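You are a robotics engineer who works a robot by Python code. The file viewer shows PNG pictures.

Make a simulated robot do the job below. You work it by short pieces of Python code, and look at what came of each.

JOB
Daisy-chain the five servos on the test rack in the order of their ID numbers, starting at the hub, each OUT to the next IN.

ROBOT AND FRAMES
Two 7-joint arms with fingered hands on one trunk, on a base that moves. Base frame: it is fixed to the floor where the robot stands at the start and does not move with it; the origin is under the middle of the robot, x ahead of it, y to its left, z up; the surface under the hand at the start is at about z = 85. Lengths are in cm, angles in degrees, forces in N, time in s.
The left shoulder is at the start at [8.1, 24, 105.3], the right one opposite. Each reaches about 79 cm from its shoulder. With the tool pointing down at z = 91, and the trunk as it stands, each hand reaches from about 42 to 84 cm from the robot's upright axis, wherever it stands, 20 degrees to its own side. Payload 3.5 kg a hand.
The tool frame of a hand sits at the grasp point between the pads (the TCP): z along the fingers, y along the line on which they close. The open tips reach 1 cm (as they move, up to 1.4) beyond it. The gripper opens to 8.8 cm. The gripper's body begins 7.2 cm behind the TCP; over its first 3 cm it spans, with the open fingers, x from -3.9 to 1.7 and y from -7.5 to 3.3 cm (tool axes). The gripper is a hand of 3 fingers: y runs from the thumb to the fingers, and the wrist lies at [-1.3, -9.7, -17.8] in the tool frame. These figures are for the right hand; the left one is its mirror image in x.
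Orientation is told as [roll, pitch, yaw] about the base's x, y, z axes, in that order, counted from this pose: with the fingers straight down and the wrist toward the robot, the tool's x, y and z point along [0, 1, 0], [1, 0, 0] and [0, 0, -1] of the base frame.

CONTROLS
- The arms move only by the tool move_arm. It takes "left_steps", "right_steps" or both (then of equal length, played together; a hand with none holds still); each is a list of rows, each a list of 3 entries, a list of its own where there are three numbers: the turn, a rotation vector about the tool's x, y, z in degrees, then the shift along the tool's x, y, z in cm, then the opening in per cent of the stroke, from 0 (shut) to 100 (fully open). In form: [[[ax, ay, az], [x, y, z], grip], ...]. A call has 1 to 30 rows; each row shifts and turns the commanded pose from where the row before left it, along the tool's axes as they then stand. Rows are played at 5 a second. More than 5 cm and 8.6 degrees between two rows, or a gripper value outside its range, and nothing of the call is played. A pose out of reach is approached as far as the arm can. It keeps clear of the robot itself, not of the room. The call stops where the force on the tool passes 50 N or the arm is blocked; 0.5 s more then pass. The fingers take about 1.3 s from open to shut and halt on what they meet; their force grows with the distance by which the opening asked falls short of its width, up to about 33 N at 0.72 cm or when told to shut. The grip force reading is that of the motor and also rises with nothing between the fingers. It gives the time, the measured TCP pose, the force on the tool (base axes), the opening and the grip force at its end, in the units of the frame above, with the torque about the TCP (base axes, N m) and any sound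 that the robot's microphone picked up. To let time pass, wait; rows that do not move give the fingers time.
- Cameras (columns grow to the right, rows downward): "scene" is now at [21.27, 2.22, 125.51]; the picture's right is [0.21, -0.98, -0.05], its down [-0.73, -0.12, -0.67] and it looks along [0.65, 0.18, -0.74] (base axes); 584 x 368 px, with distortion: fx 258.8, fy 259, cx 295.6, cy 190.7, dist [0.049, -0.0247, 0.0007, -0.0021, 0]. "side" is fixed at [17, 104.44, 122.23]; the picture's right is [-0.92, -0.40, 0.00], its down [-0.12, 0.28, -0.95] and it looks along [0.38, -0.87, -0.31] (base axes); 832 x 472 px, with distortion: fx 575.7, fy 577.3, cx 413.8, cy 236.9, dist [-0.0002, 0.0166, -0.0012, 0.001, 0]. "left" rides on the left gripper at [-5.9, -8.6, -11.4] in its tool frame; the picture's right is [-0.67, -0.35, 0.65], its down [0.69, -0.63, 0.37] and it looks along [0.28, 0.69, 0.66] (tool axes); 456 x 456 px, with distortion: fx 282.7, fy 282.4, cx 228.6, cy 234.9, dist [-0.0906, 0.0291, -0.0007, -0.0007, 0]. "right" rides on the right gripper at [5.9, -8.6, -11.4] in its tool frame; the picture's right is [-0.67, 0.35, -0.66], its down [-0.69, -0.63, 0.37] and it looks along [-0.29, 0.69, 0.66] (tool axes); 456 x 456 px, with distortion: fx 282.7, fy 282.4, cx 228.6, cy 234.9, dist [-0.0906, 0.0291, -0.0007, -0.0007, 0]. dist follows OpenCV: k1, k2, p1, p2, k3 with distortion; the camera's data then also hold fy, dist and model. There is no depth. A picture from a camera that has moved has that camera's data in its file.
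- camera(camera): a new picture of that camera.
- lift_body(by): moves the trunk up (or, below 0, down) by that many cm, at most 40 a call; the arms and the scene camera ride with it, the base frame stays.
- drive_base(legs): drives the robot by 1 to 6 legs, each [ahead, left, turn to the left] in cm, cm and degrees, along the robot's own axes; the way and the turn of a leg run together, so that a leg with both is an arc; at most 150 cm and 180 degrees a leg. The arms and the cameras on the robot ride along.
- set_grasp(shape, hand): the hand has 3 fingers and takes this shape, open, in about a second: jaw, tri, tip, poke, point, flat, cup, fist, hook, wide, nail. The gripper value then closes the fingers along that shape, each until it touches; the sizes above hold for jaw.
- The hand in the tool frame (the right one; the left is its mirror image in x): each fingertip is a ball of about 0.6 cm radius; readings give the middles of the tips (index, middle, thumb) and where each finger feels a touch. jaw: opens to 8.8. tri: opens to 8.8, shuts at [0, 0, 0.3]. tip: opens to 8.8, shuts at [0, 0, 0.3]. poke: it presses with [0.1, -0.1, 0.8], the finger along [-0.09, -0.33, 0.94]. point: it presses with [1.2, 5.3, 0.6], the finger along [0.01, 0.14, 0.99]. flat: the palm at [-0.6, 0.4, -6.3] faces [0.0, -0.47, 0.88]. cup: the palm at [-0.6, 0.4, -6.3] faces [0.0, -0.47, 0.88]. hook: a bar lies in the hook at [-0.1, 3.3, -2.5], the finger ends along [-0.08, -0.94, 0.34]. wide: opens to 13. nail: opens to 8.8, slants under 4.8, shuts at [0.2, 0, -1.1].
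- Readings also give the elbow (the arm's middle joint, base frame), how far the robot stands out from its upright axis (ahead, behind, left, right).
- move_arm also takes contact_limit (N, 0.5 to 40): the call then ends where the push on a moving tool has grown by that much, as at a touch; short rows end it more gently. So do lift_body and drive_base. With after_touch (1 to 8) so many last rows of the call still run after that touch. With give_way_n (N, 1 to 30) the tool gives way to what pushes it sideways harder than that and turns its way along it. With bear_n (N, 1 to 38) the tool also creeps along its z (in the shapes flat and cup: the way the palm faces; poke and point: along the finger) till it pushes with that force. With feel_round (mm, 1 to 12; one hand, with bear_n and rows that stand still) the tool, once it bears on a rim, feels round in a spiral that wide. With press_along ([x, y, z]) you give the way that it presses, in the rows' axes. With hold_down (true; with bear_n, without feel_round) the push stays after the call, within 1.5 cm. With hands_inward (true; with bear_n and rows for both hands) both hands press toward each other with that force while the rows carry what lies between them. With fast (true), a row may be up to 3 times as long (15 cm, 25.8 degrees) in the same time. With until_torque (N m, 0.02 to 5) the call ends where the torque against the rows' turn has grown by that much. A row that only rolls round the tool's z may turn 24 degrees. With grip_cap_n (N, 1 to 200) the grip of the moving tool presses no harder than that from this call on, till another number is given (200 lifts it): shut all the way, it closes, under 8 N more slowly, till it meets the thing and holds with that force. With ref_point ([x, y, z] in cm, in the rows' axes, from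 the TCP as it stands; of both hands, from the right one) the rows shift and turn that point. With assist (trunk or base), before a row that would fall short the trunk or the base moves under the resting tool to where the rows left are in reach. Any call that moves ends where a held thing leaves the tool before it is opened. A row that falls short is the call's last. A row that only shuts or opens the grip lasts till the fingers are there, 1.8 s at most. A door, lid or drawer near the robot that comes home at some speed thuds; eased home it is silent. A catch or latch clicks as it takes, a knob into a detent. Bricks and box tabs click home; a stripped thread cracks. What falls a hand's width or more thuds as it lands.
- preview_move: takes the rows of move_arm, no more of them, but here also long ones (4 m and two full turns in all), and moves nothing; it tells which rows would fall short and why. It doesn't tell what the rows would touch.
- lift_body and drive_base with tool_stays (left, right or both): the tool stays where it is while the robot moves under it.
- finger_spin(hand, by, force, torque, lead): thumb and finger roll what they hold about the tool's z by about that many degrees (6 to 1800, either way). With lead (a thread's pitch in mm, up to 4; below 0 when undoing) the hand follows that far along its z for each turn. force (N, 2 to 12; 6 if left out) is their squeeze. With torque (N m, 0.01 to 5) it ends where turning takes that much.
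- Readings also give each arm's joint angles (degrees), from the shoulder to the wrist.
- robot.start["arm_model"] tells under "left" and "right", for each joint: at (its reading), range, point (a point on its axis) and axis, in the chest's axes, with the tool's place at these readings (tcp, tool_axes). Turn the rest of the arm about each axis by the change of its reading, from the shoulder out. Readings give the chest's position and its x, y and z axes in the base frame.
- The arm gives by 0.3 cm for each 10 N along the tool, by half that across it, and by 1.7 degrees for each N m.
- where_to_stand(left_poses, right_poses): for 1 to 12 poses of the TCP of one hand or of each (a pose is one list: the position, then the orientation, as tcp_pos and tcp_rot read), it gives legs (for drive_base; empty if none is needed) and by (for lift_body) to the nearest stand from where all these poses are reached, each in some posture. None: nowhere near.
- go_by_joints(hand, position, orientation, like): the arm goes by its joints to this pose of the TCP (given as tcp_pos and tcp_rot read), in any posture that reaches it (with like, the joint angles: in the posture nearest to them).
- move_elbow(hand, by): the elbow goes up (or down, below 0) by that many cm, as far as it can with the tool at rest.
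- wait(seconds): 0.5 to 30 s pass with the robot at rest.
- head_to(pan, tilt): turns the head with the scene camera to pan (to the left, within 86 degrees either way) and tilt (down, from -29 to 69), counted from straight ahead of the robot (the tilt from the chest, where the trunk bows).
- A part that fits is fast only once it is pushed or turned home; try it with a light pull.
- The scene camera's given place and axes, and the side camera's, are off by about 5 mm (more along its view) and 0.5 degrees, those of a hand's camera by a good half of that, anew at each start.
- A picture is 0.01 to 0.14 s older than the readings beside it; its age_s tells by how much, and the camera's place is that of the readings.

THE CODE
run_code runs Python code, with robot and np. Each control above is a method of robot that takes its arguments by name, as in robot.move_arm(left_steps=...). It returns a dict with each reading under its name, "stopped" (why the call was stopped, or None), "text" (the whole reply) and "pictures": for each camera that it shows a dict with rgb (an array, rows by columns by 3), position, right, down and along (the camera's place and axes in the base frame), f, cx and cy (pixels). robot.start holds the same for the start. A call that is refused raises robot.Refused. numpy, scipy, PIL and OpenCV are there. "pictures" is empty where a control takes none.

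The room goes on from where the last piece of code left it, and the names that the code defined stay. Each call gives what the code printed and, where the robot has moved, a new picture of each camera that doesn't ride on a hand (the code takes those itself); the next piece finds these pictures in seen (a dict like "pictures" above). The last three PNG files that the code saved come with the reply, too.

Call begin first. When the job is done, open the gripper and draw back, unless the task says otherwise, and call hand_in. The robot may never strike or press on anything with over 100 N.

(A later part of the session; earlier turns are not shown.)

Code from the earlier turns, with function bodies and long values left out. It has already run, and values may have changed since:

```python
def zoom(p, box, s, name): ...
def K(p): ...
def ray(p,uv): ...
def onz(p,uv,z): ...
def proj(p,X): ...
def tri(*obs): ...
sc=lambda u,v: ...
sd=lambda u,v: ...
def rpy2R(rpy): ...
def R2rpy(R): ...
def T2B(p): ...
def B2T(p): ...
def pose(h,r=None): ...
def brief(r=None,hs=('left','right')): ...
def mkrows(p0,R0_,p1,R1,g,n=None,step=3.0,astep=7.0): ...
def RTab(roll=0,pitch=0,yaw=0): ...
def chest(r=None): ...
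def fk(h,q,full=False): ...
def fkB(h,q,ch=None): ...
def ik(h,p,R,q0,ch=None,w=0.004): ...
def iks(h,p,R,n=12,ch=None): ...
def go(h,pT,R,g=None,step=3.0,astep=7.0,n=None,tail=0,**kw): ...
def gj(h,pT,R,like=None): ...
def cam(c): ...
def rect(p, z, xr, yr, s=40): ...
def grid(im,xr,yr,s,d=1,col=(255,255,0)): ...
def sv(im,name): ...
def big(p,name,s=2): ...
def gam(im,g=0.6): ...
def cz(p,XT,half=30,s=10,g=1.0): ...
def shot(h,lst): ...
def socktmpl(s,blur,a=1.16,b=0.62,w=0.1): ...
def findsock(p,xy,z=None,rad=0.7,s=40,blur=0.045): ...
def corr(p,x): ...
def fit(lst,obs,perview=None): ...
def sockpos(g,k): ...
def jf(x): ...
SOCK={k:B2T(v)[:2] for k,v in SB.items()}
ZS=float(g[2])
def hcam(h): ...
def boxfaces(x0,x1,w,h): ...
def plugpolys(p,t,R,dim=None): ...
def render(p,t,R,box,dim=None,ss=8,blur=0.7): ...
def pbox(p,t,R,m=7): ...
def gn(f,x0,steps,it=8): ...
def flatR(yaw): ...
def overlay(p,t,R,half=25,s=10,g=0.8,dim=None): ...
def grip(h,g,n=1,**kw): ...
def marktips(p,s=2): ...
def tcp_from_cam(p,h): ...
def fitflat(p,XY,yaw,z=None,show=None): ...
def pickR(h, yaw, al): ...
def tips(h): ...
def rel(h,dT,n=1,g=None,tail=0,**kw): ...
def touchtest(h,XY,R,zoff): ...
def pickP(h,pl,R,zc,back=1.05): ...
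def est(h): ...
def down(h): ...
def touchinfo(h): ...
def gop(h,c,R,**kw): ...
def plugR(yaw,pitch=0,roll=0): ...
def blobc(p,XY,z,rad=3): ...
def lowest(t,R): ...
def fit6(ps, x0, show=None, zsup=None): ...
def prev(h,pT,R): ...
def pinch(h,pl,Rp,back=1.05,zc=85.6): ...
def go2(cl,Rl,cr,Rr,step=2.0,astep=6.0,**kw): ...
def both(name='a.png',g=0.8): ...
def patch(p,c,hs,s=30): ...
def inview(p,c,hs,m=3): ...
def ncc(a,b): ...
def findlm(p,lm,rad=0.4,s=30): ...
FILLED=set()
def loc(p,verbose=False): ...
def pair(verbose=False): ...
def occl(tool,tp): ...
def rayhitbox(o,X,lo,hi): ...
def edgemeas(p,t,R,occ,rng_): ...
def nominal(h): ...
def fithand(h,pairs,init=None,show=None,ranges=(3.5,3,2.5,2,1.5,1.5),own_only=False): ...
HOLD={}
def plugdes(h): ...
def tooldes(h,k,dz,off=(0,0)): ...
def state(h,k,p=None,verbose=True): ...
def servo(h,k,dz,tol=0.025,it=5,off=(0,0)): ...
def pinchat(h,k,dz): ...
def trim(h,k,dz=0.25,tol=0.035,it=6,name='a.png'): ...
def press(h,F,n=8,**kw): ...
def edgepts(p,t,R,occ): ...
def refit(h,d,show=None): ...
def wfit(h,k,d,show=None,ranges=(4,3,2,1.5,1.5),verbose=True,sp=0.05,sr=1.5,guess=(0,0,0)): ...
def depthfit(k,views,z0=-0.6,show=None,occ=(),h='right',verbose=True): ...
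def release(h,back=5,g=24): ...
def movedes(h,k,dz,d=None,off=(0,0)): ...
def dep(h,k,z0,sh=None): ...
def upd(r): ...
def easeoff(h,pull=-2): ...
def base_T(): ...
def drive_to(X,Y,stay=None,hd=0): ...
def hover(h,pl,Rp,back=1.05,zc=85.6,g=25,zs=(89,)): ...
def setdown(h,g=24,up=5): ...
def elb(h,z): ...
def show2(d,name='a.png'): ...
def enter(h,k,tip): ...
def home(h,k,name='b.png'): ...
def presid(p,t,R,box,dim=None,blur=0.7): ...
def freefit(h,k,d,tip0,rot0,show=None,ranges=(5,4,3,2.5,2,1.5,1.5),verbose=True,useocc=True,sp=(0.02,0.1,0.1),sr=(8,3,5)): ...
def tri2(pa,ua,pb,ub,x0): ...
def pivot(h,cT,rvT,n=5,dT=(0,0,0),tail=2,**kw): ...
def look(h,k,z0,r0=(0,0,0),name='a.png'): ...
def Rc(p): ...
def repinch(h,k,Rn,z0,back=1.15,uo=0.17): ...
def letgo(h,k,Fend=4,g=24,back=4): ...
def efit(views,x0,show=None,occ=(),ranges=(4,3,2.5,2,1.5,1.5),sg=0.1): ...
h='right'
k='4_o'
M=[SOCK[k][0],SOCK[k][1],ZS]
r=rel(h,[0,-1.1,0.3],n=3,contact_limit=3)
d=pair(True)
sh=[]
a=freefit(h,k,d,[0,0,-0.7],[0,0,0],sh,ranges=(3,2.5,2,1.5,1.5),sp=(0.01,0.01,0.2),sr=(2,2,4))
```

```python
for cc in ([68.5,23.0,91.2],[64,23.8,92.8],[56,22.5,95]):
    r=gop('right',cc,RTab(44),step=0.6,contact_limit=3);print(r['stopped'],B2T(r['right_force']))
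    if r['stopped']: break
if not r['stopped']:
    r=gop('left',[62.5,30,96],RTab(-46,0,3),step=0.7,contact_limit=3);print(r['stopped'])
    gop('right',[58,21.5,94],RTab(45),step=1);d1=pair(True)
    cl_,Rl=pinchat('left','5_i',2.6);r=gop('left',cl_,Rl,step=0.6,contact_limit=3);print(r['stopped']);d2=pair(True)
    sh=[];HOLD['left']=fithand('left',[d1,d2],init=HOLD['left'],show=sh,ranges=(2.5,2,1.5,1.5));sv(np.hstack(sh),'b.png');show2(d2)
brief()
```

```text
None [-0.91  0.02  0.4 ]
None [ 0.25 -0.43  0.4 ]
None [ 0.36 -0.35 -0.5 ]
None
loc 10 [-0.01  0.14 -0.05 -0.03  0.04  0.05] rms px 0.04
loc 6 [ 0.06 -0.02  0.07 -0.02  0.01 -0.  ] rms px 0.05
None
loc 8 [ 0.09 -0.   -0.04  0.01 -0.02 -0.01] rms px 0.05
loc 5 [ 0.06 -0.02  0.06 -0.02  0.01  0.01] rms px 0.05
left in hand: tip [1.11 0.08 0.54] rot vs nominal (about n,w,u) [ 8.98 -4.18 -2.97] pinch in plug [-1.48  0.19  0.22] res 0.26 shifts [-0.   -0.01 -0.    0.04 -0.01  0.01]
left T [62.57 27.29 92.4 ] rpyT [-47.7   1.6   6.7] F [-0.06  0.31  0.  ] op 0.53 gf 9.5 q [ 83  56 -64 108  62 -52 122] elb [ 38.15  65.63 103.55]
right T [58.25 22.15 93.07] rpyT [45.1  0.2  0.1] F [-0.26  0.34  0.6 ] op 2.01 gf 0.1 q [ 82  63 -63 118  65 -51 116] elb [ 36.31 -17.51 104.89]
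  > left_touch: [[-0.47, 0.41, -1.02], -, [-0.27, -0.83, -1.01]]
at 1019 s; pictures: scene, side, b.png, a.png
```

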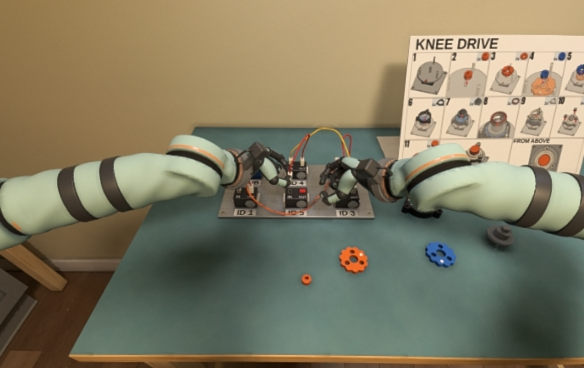

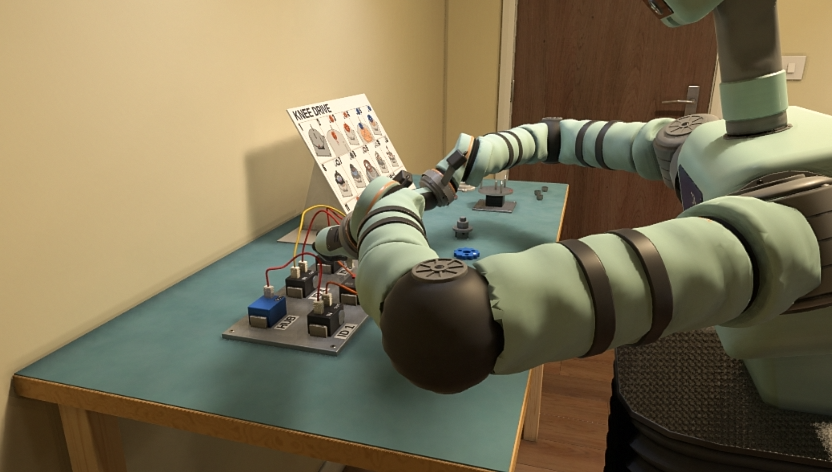

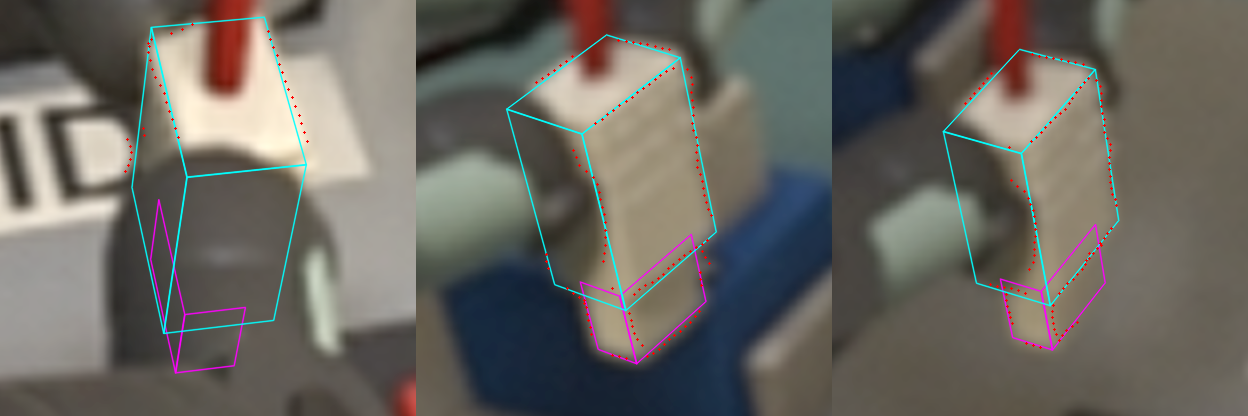

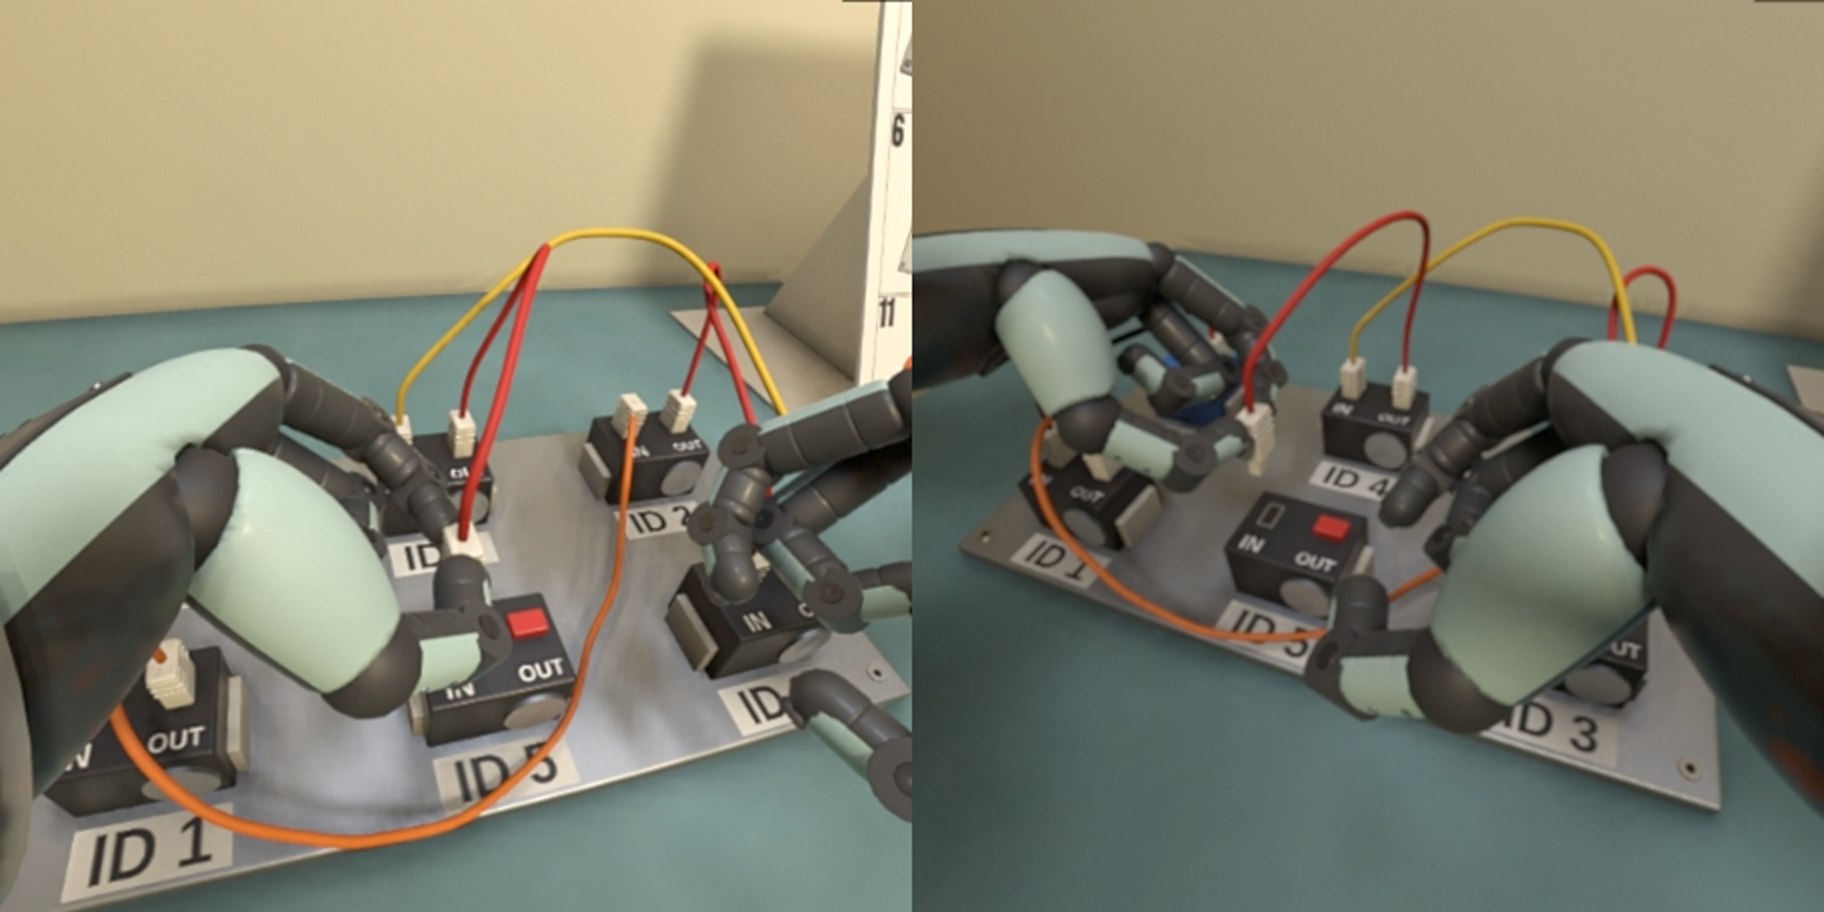

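```python
h='left';k='5_i'
movedes(h,k,0.7,d2);d3=pair(True)
sh=[];HOLD[h]=fithand(h,[d3],init=HOLD[h],show=sh,ranges=(2.5,2,1.5,1.5));sv(np.hstack(sh),'b.png')
movedes(h,k,0.35,d3)
tip,rot,d=trim(h,k,tol=0.045,it=4,name='c.png')
if np.abs(tip[:2]).max()<0.08 and np.abs(rot).max()<4:
    t=enter(h,k,tip)
```

```text
loc 11 [ 0.04 -0.01  0.06 -0.05 -0.04 -0.06] rms px 0.06
loc 5 [ 0.06 -0.02  0.07 -0.03  0.01  0.02] rms px 0.06
left in hand: tip [1.03 0.04 0.58] rot vs nominal (about n,w,u) [ 8.16 -2.16 -3.08] pinch in plug [-1.44  0.2   0.24] res 0.23 shifts [ 0.01 -0.01  0.01]
  wfit tip [-0.016, 0.058, 0.252] rot [-0.16  0.63 -0.18] nlm 11 5 x [-0.   -0.02  0.    0.29 -0.02  0.64 -0.01  0.02 -0.01] npts [24, 118]
  wfit tip [0.008, -0.049, 0.286] rot [-0.22  1.02  0.38] nlm 11 5 x [ 0.02 -0.01 -0.   -0.29 -0.02  1.   -0.03  0.02 -0.01] npts [36, 117]
  wfit tip [0.022, 0.032, 0.334] rot [-0.32  0.49 -0.24] nlm 11 5 x [-0.01 -0.01  0.01  0.34  0.11  0.51 -0.    0.01 -0.  ] npts [24, 116]
touched True [ 1.36 -0.38  3.8 ]
press 5 F [0.39 1.46 5.2 ] gf 20.1 None []
  wfit tip [0.001, 0.036, -0.179] rot [-2.68  2.13 -0.87] nlm 10 4 x [ 0.   -0.01  0.02  0.98  2.49  2.16 -0.    0.02 -0.  ] npts [27, 101]
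  left 5_i tip off [0.065, 0.117, -0.256] rot [-0.19 -0.03  0.12] nlm 10 F [-0.48  0.16  3.6 ]
at 1027 s; pictures: scene, side, b.png, c.png, a.png
```

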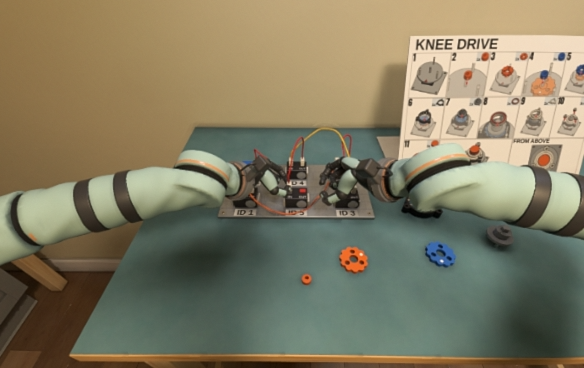

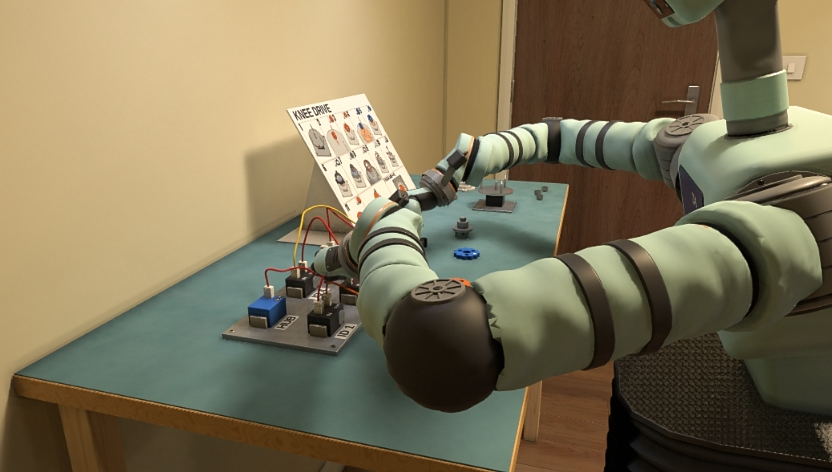

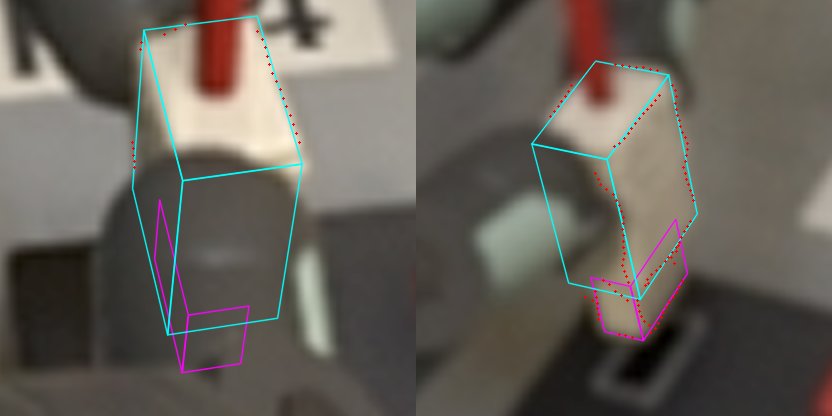

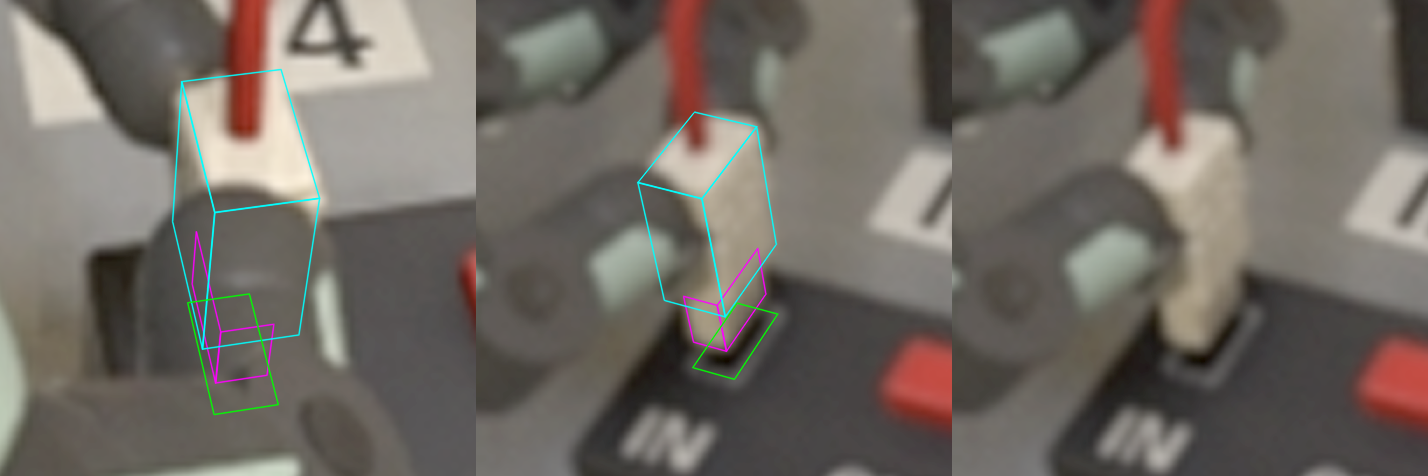

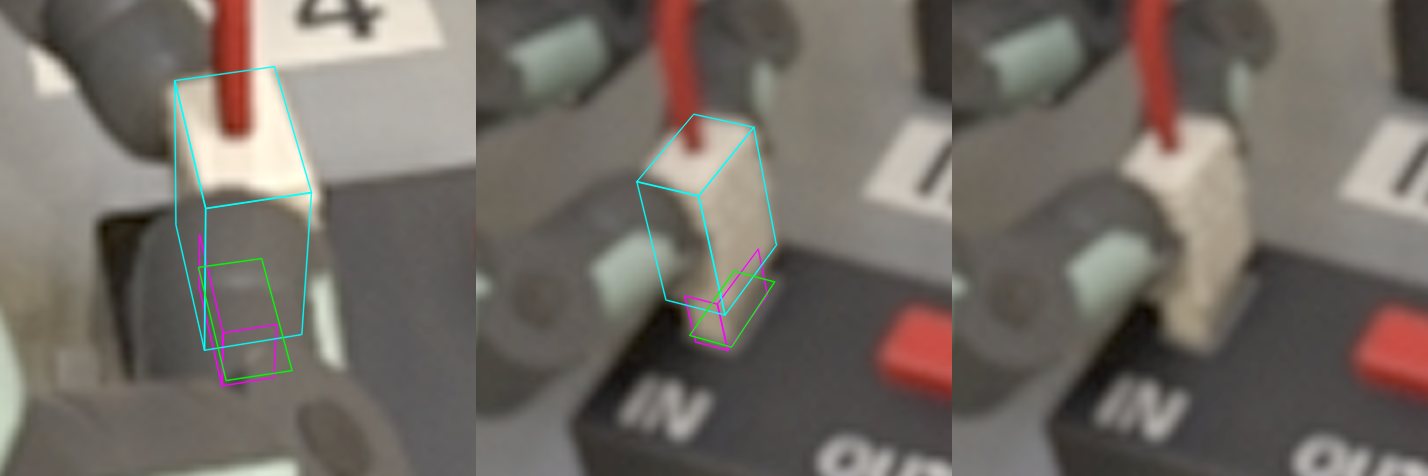

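```python
M=[SOCK[k][0],SOCK[k][1],ZS-0.15]
pivot(h,M,[3.2,-1.2,0.5],dT=[0,-0.02,0],n=4)
press(h,7,n=5);a,d=look(h,k,-0.25)
if np.abs(a[1]).max()<3.5:
    pivot(h,M,-a[1]*0.7+[0.8,0,0],dT=[0,-0.02,0],n=2)
    press(h,11,n=6);a,d=look(h,k,-0.4)
```

```text
pivot F [ 1.5  -0.05  4.4 ] None
press 7 F [ 0.73 -0.6   5.6 ] gf 19.8 None []
  freefit tip [-0.007, 0.011, -0.207] rot [-1.05  1.18  1.42] res 0.27 n [33, 101] sh [-0.    0.01  0.  ] pinch in plug [-1.31  0.19  0.26]
pivot F [0.71 1.26 7.11] None
press 11 F [0.72 1.72 8.8 ] gf 20.1 None []
  freefit tip [-0.005, 0.018, -0.379] rot [0.24 1.06 1.08] res 0.20 n [26, 85] sh [-0.01  0.02 -0.01] pinch in plug [-1.24  0.08  0.26]
at 1033 s; pictures: scene, side, a.png
```

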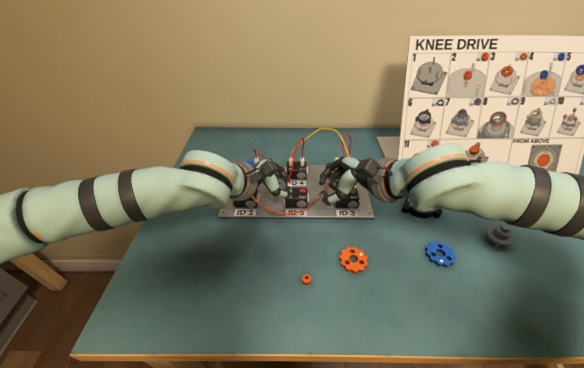

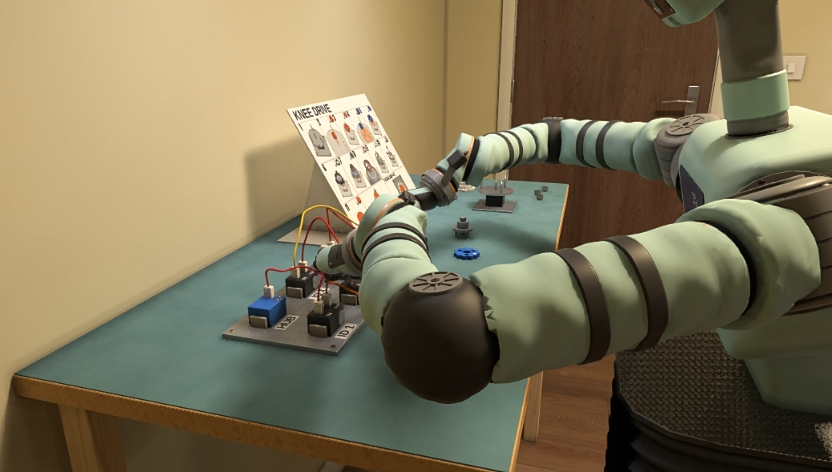

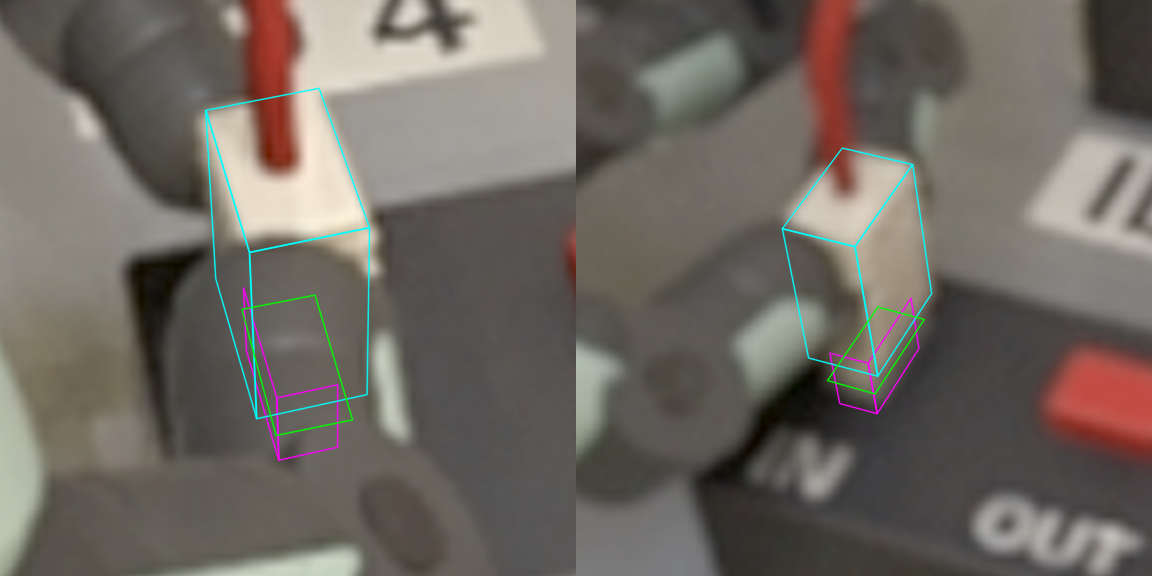

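```python
press(h,15,n=9);a,d=look(h,k,-0.65)
if abs(a[1][0])<4:
    press(h,18,n=7);a,d=look(h,k,-0.75);touchinfo(h)
```

```text
[1035.2 s] heard: snap
press 15 F [ 1.37  2.04 14.7 ] gf 20.0 None ['heard: snap']
  freefit tip [-0.007, 0.016, -0.739] rot [ 0.23 -0.12  1.17] res 0.26 n [39, 77] sh [-0.    0.03 -0.  ] pinch in plug [-1.23  0.2   0.28]
press 18 F [ 1.08  1.37 17.9 ] gf 19.8 None []
  freefit tip [-0.008, 0.013, -0.769] rot [-0.45  0.44  2.7 ] res 0.21 n [35, 73] sh [-0.    0.01 -0.  ] pinch in plug [-1.17  0.19  0.27]
['left_touch: [[-0.12, 0.42, -0.65], -, [-0.2, -0.83, -0.93]]'] [[-0.41, 0.78, -1.06], [0.66, -0.27, -4.97], [-0.35, -1.1, -1.24]] 0.68 20.1 [ 1.13  0.96 16.4 ]
at 1038 s; pictures: scene, side, a.png
```

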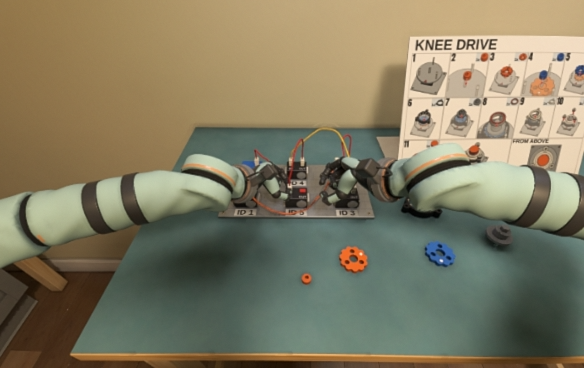

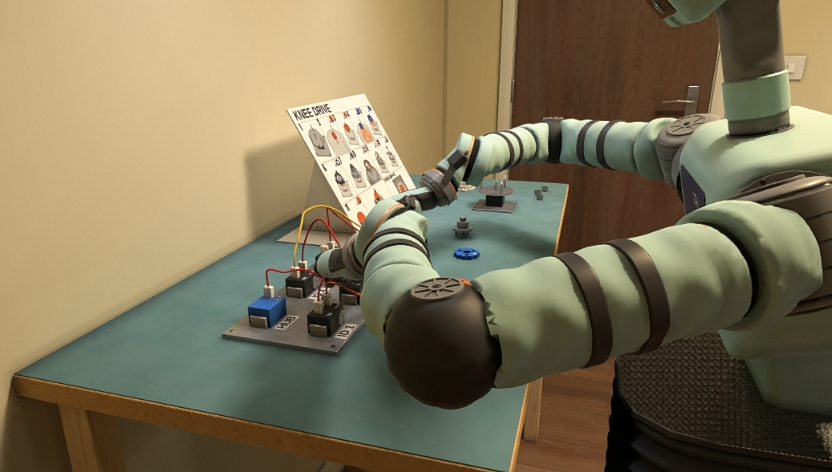

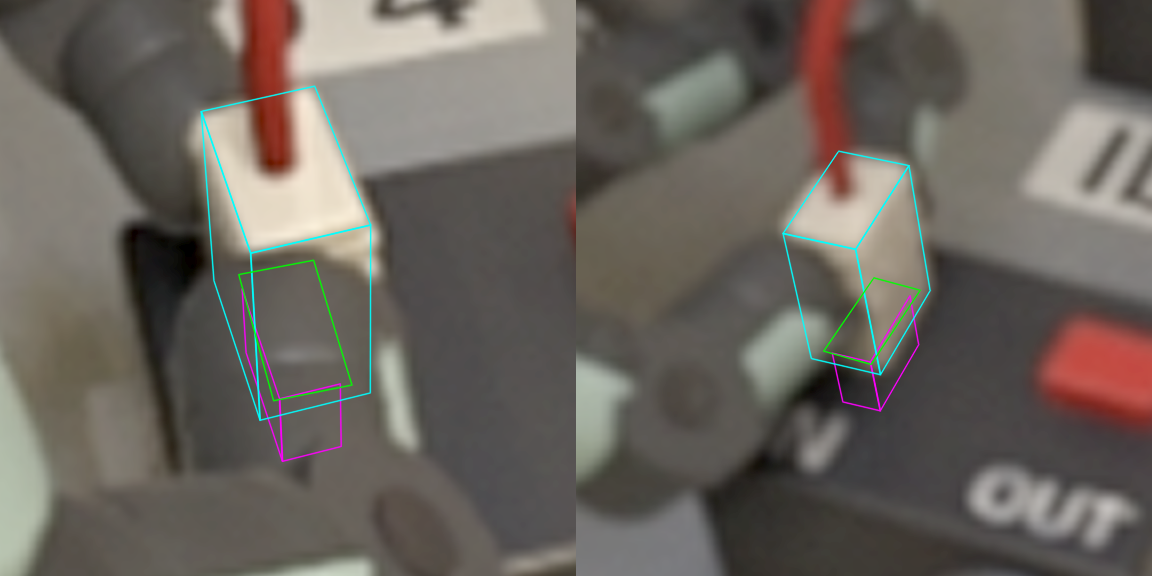

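```python
letgo(h,k,back=3.5);FILLED.add(k)
d=pair(True);sh=[];a=freefit(h,k,d,[0,0,-0.7],[0,0,0],sh,ranges=(3,2.5,2,1.5,1.5),sp=(0.01,0.01,0.2),sr=(2,2,4));sv(np.hstack(sh),'b.png')
r=rel('left',[-2,1,5],n=6,contact_limit=3);print(r['stopped'])
gop('right',[54,21,95],RTab(45),step=1)
d=pair(True);show2(d);brief()
```

```text
unload [1.16 0.25 9.74]
   unload [-1.53  0.34  6.36]
   unload [-0.15 -0.34  4.87]
[] [[-0.13, 1.71, -1.13], [0.7, -0.34, -3.96], [-0.04, -1.73, -1.14]] 2.25 0.1 [-0.54  0.47 -0.5 ]
loc 13 [-0.03  0.02  0.11 -0.04 -0.06 -0.04] rms px 0.06
loc 5 [-0.08 -0.04  0.11 -0.03 -0.03 -0.02] rms px 0.06
  freefit tip [-0.001, -0.0, -0.787] rot [ 0.28 -0.07  2.21] res 0.27 n [96, 96] sh [-0.    0.01  0.  ] pinch in plug [-3.41  0.2   2.79]
None
loc 12 [ 0.02  0.08  0.03 -0.02 -0.09  0.01] rms px 0.06
loc 4 [ 0.02 -0.04  0.01  0.02  0.05  0.  ] rms px 0.04
left T [60.52 30.74 96.03] rpyT [-42.9   0.6   7.5] F [0.6  0.73 0.6 ] op 2.25 gf 0.0 q [ 87  64 -62 116  71 -60 122] elb [ 36.38  68.33 107.04]
right T [53.98 21.66 94.18] rpyT [45.   0.2  0. ] F [-0.09 -0.69  0.3 ] op 2.01 gf 0.0 q [ 81  67 -61 128  64 -56 124] elb [ 35.06 -19.51 105.76]
at 1048 s; pictures: scene, side, b.png, a.png
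```

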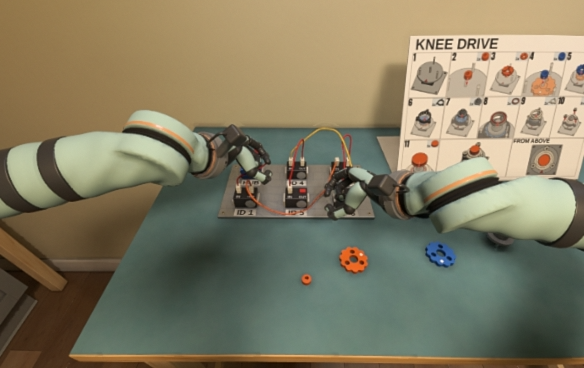

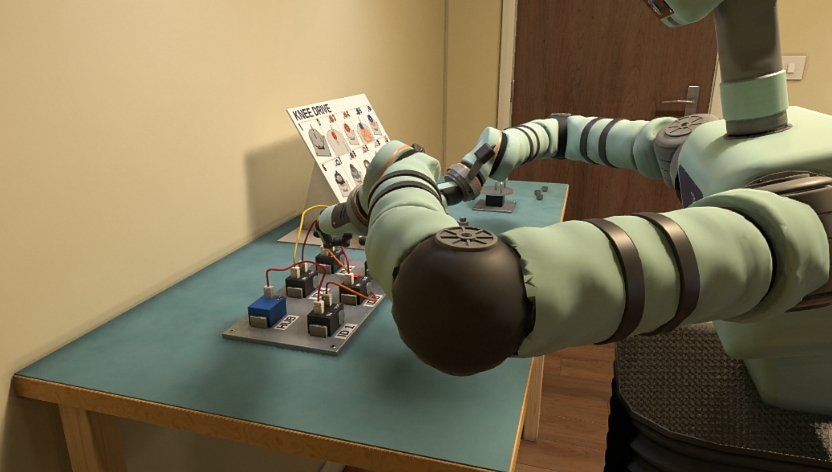

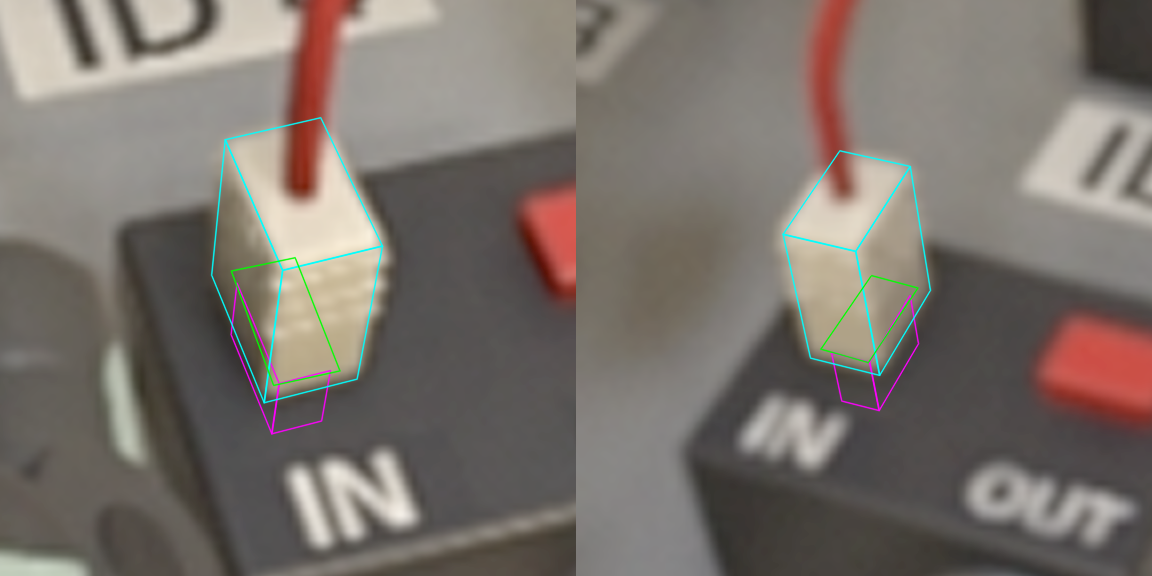

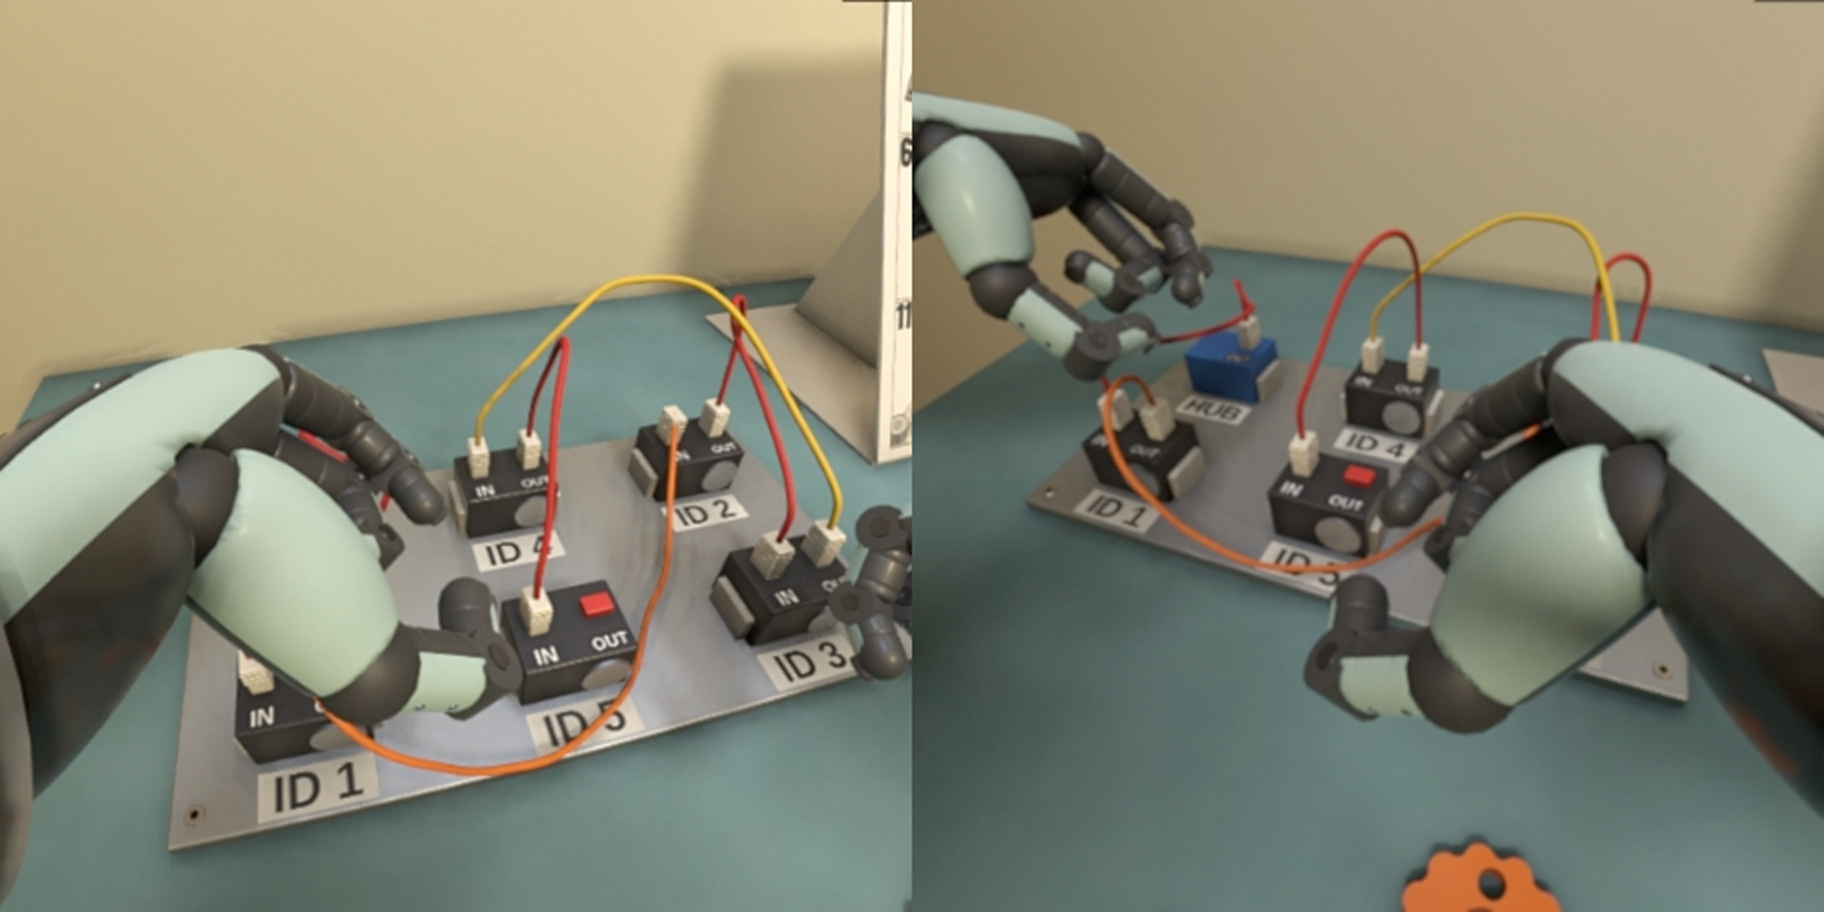

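```python
V=[d['left'],d['right']]
for cl,Rl,cr,Rr in (([57,43,95],RTab(-30),[56,29,94],RTab(30)),([55,46,92],RTab(-5),[55,20,92],RTab(20)),([55,36,92],RTab(-15),[56,10,93],RTab(25)),([55,25,92.5],RTab(-25),[56,6,95],RTab(35))):
    r=go2(cl,Rl,cr,Rr,step=1.5,contact_limit=4)
    if r['stopped']: break
    d=pair(True);V+=[d['left'],d['right']]
sv(np.vstack([np.hstack([gam(v['rgb'],.8) for v in V[2::2]]),np.hstack([gam(v['rgb'],.8) for v in V[3::2]])]),'a.png')
```

```text
loc 10 [-0.02  0.11  0.01 -0.05 -0.03 -0.  ] rms px 0.06
loc 7 [ 0.05 -0.02  0.01 -0.03  0.01 -0.06] rms px 0.07
loc 8 [ 0.1  -0.01 -0.07 -0.11  0.02 -0.06] rms px 0.07
loc 7 [ 0.05  0.04 -0.01 -0.1   0.04 -0.01] rms px 0.04
loc 9 [-0.05 -0.02  0.05 -0.   -0.02  0.03] rms px 0.06
loc 6 [-0.13  0.02 -0.05 -0.04 -0.01  0.  ] rms px 0.04
loc 7 [0.   0.01 0.01 0.   0.03 0.03] rms px 0.04
loc 6 [-0.04 -0.05  0.01 -0.03 -0.01 -0.  ] rms px 0.07
at 1071 s; pictures: scene, side, a.png
```

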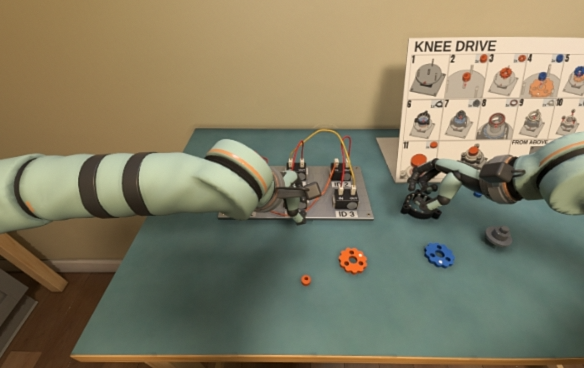

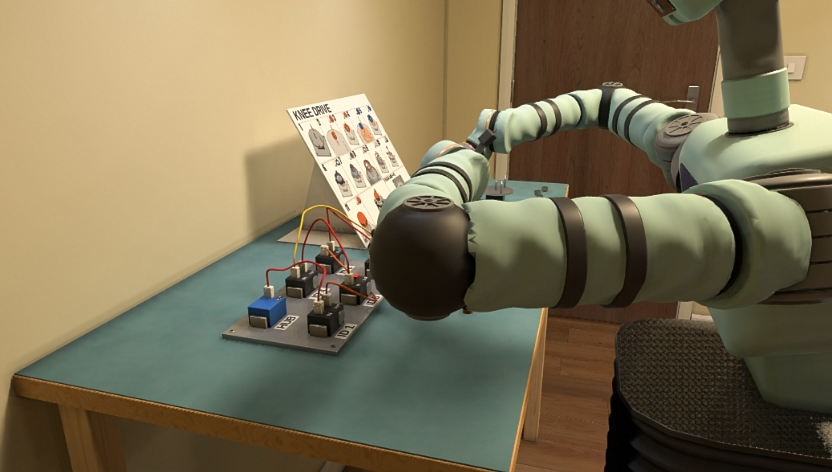

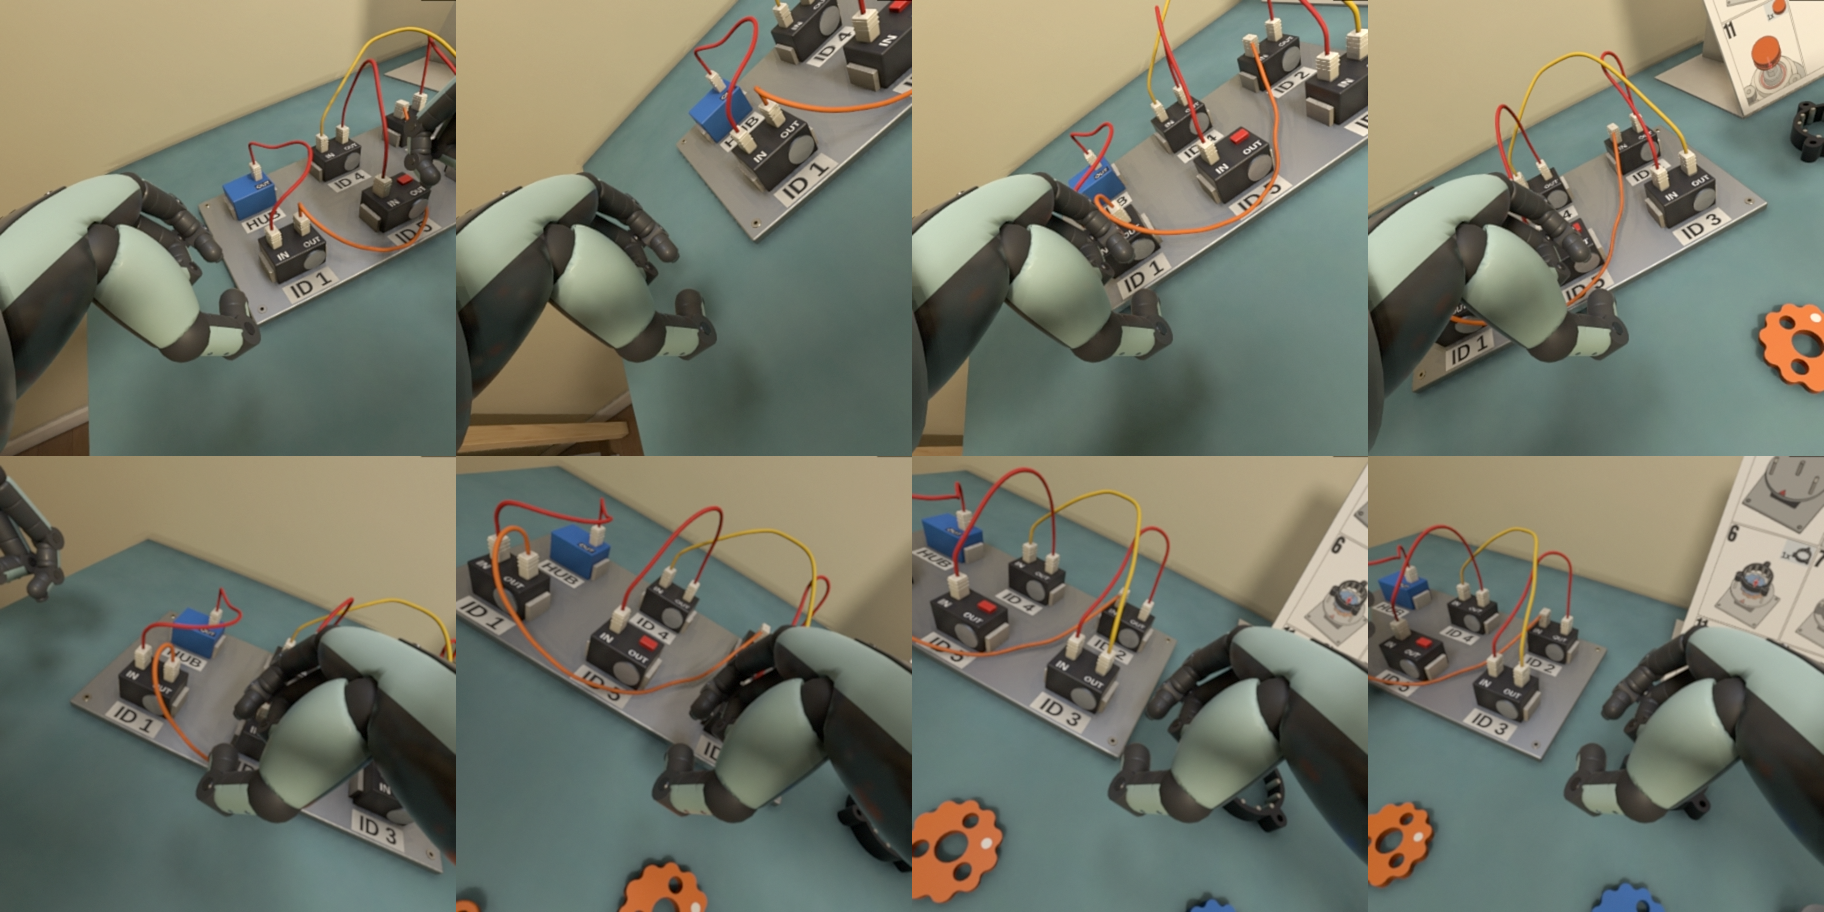

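```python
KS=['H_o','1_i','1_o','2_i','2_o','3_i','3_o','4_i','4_o','5_i']
def clearview(p,k):
    c=[*SOCK[k],ZS+0.9];u,v=proj(p,T2B(c))[0]
    if not(22<u<434 and 22<v<434) or (T2B(c)-p['position'])@p['along']<3: return 0
    pat=p['rgb'][int(v)-3:int(v)+4,int(u)-2:int(u)+3].reshape(-1,3).astype(float)
    ok=(pat[:,0]>95)&(pat[:,0]>pat[:,1])&(pat[:,0]<1.3*pat[:,1])&(pat[:,2]>0.55*pat[:,0])
    return ok.mean()>0.7
def survey(V,ks=KS):
    rows=[];out={}
    for k in ks:
        vs=[p for p in V if clearview(p,k)];vs.sort(key=lambda p:np.linalg.norm(B2T(p['position'])-[*SOCK[k],ZS])*(1.3 if p['hand']=='right' else 1))
        if not vs: print(k,'no view');continue
        z=[depthfit(k,vs[:5],z0,None,h='left',verbose=False) for z0 in (-0.75,-0.55)]
        each=[depthfit(k,[p],-0.7,None,h='left',verbose=False) for p in vs[:5]]
        print(k,np.round(z,3),np.round(each,2));out[k]=z[0]
        rows.append(np.vstack([cz(p,[*SOCK[k],ZS+0.7],22,8,0.7) for p in (vs*2)[:2]]))
    return out,rows
out,rows=survey(V);sv(np.hstack(rows[:5]),'a.png');sv(np.hstack(rows[5:]),'b.png')
```

```text
H_o [-0.76 -0.76] [-0.8  -0.82 -0.8  -0.79 -0.79]
1_i [-0.75 -0.75] [-0.76 -1.08 -0.8  -0.76]
1_o [-0.76 -0.76] [-0.75 -0.8  -0.82 -0.71 -0.72]
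2_i [-0.76 -0.76] [-0.74 -0.72 -0.79]
2_o [-0.76 -0.76] [-0.75 -0.74 -0.74 -0.75 -0.76]
3_i [-0.77 -0.77] [-0.73 -0.71 -0.7  -0.68 -0.69]
3_o [-0.74 -0.74] [-0.67 -0.62 -0.65]
4_i [-0.81 -0.81] [-0.82 -0.8  -0.79 -0.78 -0.79]
4_o [-0.79 -0.79] [-0.78 -0.78 -0.77 -0.78 -0.77]
5_i [-0.8 -0.8] [-0.78 -0.79 -0.76 -0.78 -0.77]
at 1071 s; pictures: a.png, b.png
```

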